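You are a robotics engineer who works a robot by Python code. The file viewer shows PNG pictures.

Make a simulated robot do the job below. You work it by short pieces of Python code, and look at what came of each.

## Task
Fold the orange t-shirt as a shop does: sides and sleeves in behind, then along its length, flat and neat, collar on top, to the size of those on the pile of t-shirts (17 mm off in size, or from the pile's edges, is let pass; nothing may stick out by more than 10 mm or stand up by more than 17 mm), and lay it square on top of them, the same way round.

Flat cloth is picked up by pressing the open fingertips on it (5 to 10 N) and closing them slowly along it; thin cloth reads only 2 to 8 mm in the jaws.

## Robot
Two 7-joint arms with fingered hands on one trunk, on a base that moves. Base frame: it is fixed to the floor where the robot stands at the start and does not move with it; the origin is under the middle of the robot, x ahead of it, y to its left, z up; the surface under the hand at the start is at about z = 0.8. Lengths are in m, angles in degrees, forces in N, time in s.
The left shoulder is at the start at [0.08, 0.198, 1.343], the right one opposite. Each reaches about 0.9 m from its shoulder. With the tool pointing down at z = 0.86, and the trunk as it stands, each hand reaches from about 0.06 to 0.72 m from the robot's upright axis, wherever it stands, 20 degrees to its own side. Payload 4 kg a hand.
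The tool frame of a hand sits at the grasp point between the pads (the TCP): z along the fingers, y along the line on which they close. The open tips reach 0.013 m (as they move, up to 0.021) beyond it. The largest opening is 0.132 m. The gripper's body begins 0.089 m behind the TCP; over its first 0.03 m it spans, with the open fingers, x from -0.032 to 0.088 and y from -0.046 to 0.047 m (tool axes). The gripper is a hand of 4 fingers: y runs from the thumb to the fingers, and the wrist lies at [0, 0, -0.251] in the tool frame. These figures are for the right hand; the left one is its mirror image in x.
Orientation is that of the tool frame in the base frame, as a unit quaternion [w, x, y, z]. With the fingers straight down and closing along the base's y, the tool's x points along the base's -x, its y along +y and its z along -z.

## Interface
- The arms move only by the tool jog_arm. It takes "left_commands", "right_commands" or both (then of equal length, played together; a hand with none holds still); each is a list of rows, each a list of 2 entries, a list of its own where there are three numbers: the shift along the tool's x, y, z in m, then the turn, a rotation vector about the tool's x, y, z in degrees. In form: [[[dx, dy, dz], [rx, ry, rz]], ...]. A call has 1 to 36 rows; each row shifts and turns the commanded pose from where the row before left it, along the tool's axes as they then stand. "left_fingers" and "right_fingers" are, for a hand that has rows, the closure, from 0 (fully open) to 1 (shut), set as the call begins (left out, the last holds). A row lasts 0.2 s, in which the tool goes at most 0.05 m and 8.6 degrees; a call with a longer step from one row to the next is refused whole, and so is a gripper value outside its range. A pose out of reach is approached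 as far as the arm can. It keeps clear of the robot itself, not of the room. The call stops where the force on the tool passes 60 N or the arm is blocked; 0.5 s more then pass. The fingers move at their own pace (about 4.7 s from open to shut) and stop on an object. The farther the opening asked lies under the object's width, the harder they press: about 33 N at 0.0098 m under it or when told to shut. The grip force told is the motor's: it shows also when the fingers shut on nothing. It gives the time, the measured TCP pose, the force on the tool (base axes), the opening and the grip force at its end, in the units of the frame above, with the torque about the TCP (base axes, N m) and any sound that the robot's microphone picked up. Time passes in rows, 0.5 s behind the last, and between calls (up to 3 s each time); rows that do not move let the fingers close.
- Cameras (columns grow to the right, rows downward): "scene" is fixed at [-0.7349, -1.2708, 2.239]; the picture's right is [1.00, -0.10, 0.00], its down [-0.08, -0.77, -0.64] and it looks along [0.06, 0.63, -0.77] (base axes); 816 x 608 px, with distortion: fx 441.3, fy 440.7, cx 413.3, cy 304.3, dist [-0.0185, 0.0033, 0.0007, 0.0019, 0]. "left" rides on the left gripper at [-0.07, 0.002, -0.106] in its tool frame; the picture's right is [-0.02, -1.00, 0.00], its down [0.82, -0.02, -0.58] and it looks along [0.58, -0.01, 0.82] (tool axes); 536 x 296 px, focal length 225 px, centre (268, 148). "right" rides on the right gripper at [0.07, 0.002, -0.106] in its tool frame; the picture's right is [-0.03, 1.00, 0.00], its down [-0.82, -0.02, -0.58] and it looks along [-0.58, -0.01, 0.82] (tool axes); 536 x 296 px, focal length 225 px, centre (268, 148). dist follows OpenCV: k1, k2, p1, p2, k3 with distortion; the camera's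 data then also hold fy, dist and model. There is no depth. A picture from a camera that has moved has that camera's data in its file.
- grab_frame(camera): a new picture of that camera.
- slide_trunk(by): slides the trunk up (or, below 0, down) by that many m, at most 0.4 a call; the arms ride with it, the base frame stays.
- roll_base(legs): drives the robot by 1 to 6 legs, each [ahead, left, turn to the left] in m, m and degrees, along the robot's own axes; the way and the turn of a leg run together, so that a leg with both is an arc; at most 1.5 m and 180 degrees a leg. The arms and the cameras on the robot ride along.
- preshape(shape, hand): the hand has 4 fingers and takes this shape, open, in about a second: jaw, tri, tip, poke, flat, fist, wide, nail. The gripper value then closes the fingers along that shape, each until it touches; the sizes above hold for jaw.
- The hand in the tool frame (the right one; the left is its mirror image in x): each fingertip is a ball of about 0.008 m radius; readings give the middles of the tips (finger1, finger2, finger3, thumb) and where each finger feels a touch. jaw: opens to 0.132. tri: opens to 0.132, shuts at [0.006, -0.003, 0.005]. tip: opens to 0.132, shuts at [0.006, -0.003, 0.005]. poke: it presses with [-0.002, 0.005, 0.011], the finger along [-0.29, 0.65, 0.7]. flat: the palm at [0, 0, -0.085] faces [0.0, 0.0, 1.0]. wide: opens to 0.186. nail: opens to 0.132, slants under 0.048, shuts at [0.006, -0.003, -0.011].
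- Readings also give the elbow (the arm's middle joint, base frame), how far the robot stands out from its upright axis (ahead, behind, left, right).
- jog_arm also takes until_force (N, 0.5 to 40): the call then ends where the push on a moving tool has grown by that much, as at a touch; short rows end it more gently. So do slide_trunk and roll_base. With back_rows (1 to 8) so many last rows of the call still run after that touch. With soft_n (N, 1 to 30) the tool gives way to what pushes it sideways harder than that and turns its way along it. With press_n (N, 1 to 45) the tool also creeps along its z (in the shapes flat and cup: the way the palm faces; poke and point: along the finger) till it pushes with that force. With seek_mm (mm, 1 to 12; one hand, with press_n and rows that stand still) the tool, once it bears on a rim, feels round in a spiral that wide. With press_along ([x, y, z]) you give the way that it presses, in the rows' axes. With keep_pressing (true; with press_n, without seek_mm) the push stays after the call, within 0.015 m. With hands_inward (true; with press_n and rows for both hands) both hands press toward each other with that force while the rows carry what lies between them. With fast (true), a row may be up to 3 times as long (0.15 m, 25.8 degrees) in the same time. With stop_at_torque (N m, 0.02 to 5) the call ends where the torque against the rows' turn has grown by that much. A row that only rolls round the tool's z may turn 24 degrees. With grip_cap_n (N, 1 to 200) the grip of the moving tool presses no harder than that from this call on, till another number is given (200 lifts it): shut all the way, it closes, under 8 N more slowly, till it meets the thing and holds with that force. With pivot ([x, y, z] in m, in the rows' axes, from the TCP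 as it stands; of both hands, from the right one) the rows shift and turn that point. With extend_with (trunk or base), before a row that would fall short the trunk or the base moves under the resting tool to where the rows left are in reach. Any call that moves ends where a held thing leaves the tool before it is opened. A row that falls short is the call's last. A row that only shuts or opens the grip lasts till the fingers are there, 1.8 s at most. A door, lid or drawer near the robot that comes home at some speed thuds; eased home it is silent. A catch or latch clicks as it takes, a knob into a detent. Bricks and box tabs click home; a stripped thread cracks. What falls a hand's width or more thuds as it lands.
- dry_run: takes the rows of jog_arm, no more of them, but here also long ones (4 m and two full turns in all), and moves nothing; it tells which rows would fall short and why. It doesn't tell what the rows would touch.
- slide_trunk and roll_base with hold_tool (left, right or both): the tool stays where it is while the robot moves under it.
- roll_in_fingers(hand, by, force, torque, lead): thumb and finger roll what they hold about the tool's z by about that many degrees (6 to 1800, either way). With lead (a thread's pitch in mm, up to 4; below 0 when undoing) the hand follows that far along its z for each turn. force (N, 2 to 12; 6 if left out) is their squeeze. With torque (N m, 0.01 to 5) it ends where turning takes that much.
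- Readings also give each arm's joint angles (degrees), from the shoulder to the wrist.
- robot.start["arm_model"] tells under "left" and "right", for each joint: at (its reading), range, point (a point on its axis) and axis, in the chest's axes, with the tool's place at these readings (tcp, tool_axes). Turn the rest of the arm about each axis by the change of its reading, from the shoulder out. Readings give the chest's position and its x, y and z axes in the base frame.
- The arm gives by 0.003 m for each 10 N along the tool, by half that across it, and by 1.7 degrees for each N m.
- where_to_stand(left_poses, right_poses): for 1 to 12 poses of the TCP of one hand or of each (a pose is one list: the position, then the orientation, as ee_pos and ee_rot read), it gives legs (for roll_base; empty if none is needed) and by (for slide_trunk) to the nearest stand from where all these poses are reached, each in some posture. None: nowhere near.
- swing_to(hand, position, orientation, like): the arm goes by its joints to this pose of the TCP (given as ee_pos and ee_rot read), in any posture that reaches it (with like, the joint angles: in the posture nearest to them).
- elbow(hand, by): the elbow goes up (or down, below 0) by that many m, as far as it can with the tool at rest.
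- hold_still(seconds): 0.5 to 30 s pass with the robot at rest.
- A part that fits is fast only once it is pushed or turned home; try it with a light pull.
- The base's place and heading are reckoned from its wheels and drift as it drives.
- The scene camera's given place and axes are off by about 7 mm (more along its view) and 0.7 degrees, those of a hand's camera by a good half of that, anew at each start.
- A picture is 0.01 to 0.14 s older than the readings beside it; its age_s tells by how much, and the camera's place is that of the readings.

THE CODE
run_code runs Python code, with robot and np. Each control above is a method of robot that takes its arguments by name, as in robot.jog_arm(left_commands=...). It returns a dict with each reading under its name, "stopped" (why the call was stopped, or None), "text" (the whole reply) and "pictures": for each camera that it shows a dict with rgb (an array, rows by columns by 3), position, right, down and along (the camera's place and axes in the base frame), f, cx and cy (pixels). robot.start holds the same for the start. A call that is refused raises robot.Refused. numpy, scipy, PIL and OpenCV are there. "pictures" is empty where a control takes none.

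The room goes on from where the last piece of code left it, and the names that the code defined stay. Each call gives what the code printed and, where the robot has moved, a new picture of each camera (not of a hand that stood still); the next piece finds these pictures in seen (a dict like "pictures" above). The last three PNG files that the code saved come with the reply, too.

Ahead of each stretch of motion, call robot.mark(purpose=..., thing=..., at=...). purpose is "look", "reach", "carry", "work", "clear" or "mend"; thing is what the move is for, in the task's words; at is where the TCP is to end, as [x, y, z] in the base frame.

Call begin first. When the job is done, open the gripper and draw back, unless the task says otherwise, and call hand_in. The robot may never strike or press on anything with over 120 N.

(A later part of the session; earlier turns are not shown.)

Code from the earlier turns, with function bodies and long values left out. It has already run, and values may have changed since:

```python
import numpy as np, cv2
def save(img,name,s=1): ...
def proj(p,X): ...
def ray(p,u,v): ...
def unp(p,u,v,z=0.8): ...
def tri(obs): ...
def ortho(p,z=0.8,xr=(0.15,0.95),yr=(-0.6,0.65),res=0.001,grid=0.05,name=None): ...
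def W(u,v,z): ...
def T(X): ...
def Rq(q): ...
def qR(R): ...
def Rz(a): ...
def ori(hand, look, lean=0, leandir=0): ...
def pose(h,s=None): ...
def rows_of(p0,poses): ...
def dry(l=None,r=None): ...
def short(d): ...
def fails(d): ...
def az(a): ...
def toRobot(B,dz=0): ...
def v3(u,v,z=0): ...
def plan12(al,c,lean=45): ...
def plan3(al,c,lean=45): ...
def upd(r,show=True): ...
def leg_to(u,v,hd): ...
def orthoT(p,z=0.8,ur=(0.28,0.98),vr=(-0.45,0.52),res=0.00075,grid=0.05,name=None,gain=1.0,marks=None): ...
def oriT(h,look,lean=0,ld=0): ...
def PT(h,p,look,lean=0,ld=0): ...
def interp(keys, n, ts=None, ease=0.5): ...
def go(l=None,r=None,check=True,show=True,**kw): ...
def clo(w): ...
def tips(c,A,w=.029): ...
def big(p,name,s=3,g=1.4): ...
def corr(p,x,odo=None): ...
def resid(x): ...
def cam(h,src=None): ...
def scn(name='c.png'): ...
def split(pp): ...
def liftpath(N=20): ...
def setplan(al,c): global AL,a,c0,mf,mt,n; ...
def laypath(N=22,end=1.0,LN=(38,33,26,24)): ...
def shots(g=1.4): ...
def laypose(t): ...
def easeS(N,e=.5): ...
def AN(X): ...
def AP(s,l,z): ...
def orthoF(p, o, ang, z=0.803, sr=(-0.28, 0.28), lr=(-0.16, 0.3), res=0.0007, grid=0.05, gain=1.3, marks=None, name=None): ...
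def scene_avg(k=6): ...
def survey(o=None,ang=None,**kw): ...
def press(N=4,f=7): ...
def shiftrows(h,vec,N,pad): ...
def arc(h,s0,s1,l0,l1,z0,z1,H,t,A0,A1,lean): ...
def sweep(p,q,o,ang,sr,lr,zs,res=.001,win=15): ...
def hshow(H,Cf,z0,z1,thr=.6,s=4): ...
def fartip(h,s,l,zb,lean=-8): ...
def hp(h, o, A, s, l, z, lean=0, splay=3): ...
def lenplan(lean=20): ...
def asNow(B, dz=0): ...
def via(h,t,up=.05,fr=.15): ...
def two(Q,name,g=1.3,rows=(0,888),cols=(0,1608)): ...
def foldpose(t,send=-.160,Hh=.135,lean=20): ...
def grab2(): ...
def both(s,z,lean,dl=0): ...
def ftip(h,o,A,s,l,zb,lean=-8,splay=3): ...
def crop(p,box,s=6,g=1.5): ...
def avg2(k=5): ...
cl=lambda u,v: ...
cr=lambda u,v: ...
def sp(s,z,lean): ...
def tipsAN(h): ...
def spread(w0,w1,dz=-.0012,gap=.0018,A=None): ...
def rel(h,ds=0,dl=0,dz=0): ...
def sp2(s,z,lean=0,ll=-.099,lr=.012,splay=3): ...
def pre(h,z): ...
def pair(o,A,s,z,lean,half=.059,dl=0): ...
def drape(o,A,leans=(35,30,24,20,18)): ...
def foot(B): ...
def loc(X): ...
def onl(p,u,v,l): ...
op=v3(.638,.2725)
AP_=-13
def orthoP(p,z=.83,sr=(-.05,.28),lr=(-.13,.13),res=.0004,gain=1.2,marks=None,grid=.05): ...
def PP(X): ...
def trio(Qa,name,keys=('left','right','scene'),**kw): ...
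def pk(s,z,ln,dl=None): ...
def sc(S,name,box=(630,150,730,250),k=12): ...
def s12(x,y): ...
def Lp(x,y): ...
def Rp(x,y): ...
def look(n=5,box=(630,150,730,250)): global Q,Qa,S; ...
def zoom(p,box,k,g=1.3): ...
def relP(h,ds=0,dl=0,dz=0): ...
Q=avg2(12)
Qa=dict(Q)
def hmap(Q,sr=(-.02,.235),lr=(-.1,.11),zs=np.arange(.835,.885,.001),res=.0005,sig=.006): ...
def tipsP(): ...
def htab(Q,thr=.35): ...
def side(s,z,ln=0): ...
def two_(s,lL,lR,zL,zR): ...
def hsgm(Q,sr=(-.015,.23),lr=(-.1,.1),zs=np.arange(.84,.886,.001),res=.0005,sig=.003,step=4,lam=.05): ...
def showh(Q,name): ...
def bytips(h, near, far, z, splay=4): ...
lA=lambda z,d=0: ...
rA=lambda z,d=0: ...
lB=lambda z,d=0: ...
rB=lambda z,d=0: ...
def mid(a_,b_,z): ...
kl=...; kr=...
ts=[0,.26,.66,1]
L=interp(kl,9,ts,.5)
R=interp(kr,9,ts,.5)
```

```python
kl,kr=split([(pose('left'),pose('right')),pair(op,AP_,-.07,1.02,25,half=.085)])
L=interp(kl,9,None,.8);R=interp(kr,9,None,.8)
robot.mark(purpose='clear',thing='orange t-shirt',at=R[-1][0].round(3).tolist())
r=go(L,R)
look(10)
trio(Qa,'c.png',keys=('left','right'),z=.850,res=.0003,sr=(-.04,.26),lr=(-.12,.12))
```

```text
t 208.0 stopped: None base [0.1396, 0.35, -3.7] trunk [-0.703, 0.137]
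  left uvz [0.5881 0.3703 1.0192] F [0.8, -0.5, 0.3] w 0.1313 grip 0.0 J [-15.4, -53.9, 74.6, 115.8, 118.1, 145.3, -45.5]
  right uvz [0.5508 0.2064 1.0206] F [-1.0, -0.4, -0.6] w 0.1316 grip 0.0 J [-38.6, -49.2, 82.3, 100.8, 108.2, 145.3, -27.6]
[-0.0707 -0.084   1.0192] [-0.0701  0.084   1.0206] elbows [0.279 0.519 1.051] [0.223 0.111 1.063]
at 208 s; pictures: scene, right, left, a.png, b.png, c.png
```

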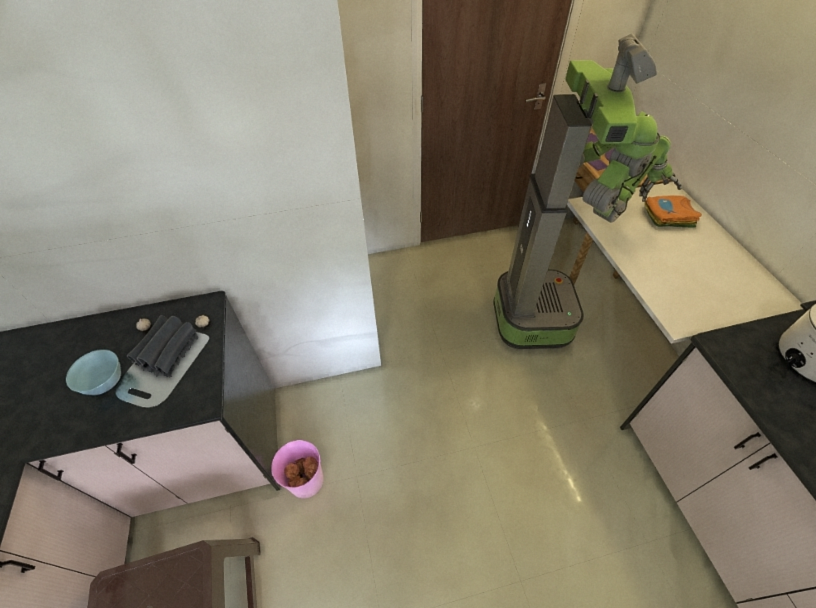

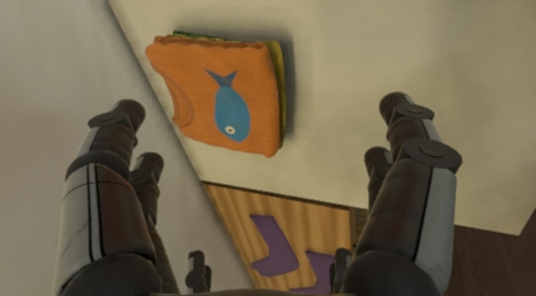

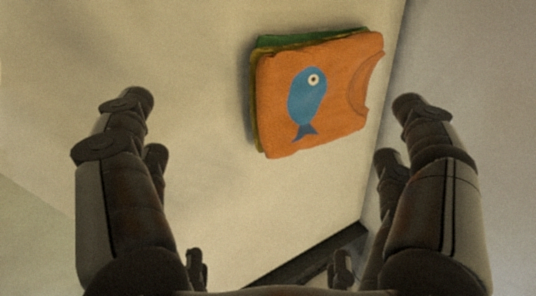

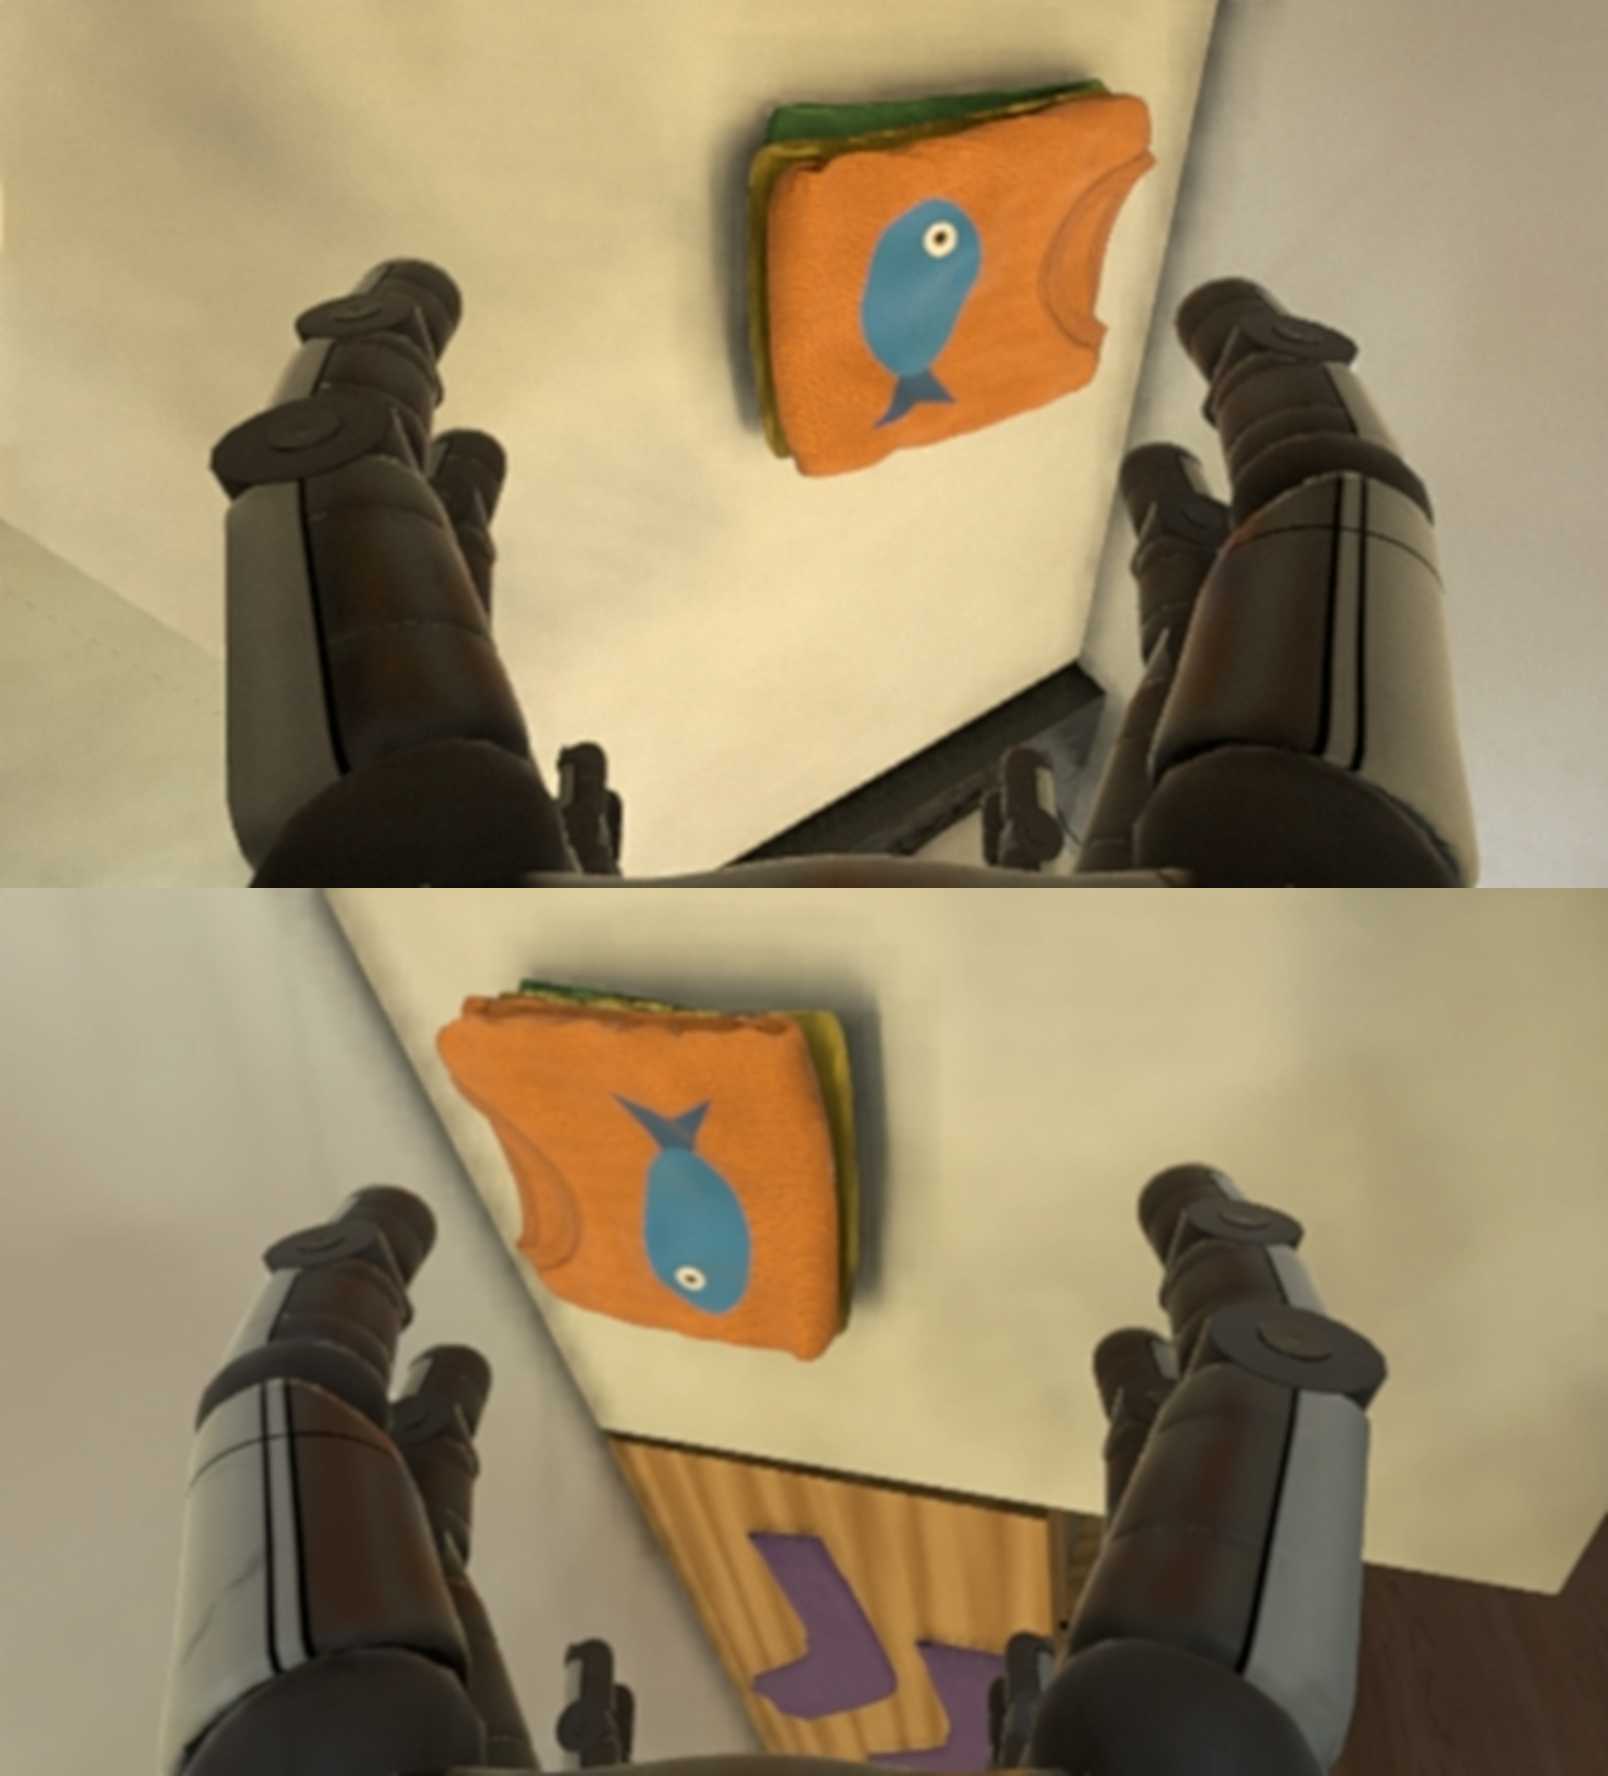

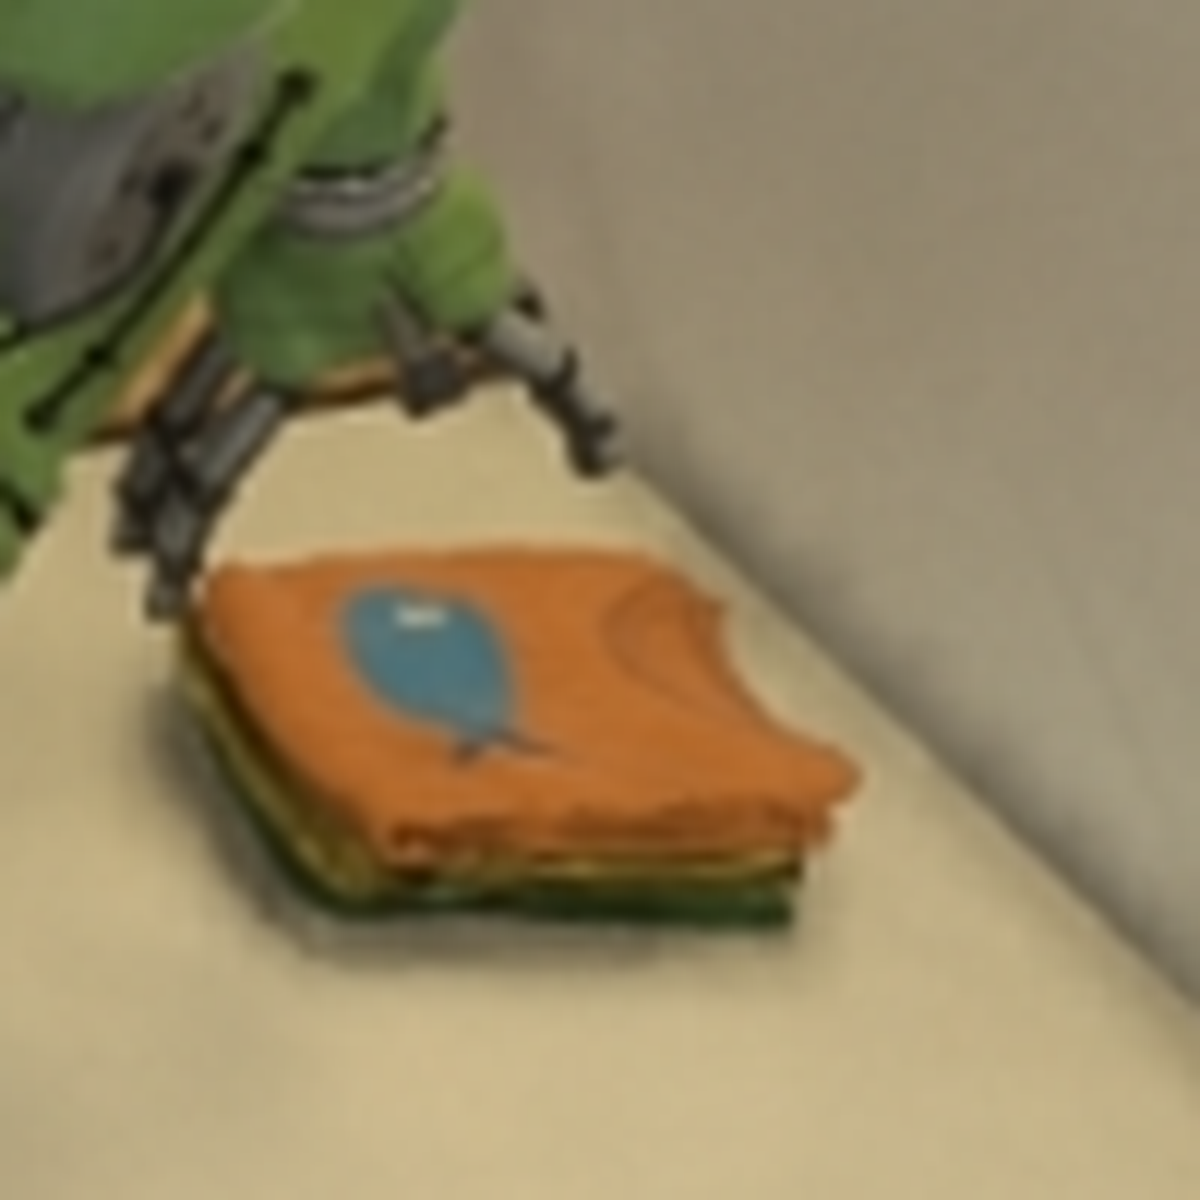

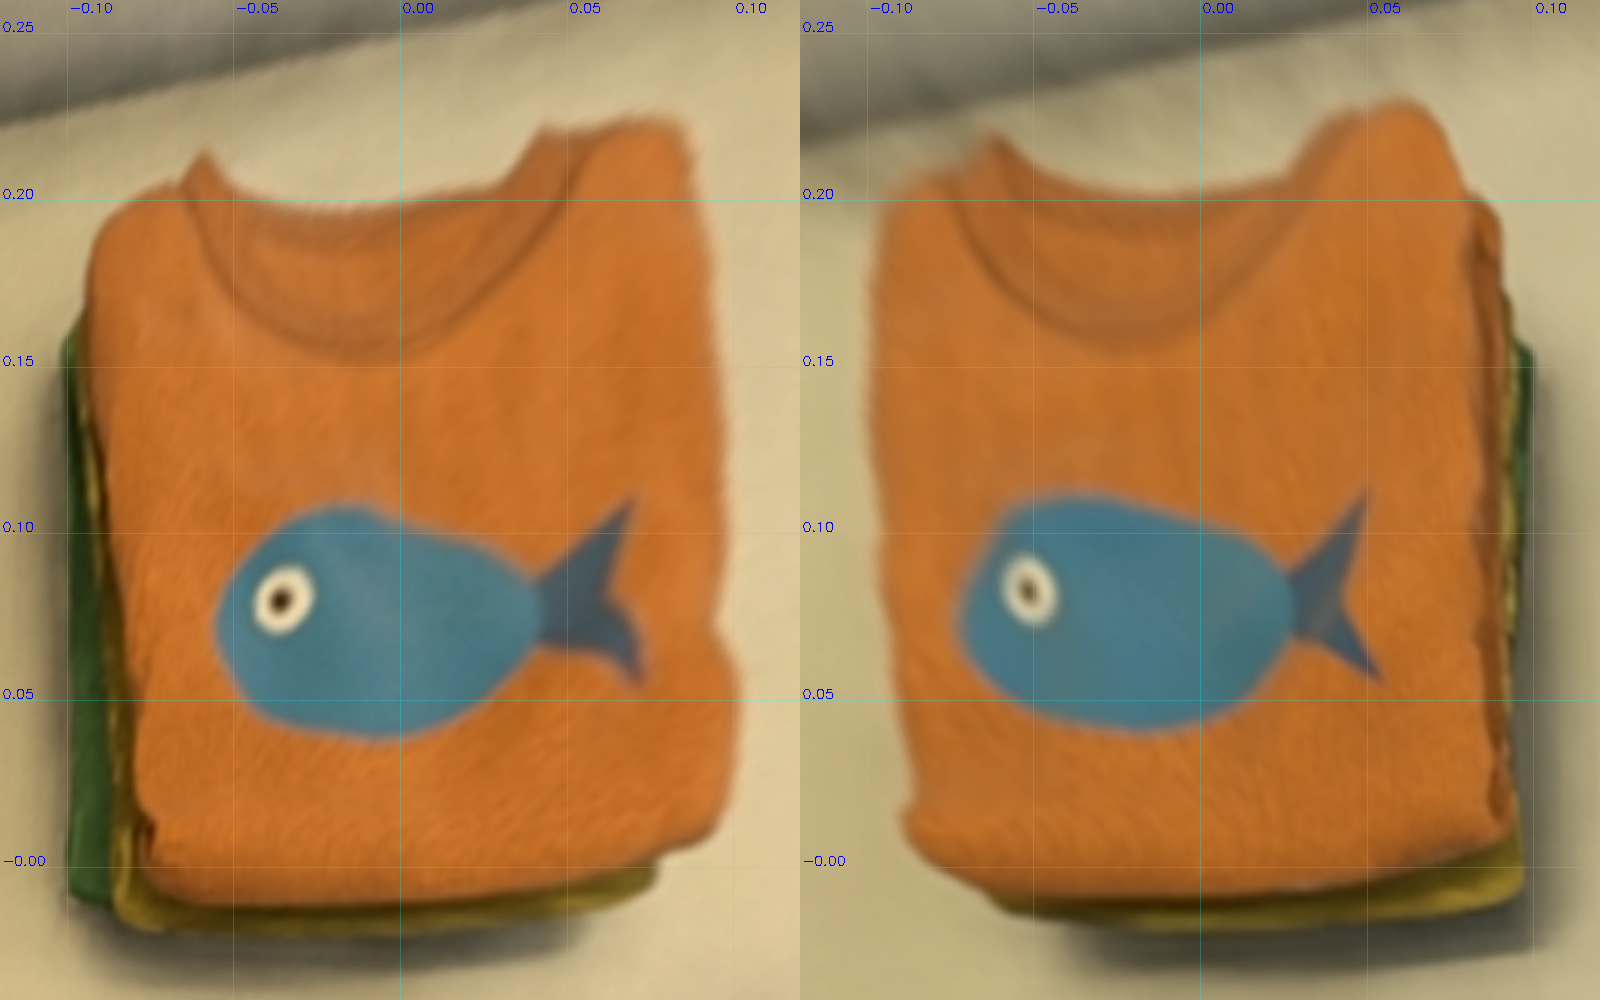

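Request:
hand_in()

```text
Handed in.
```

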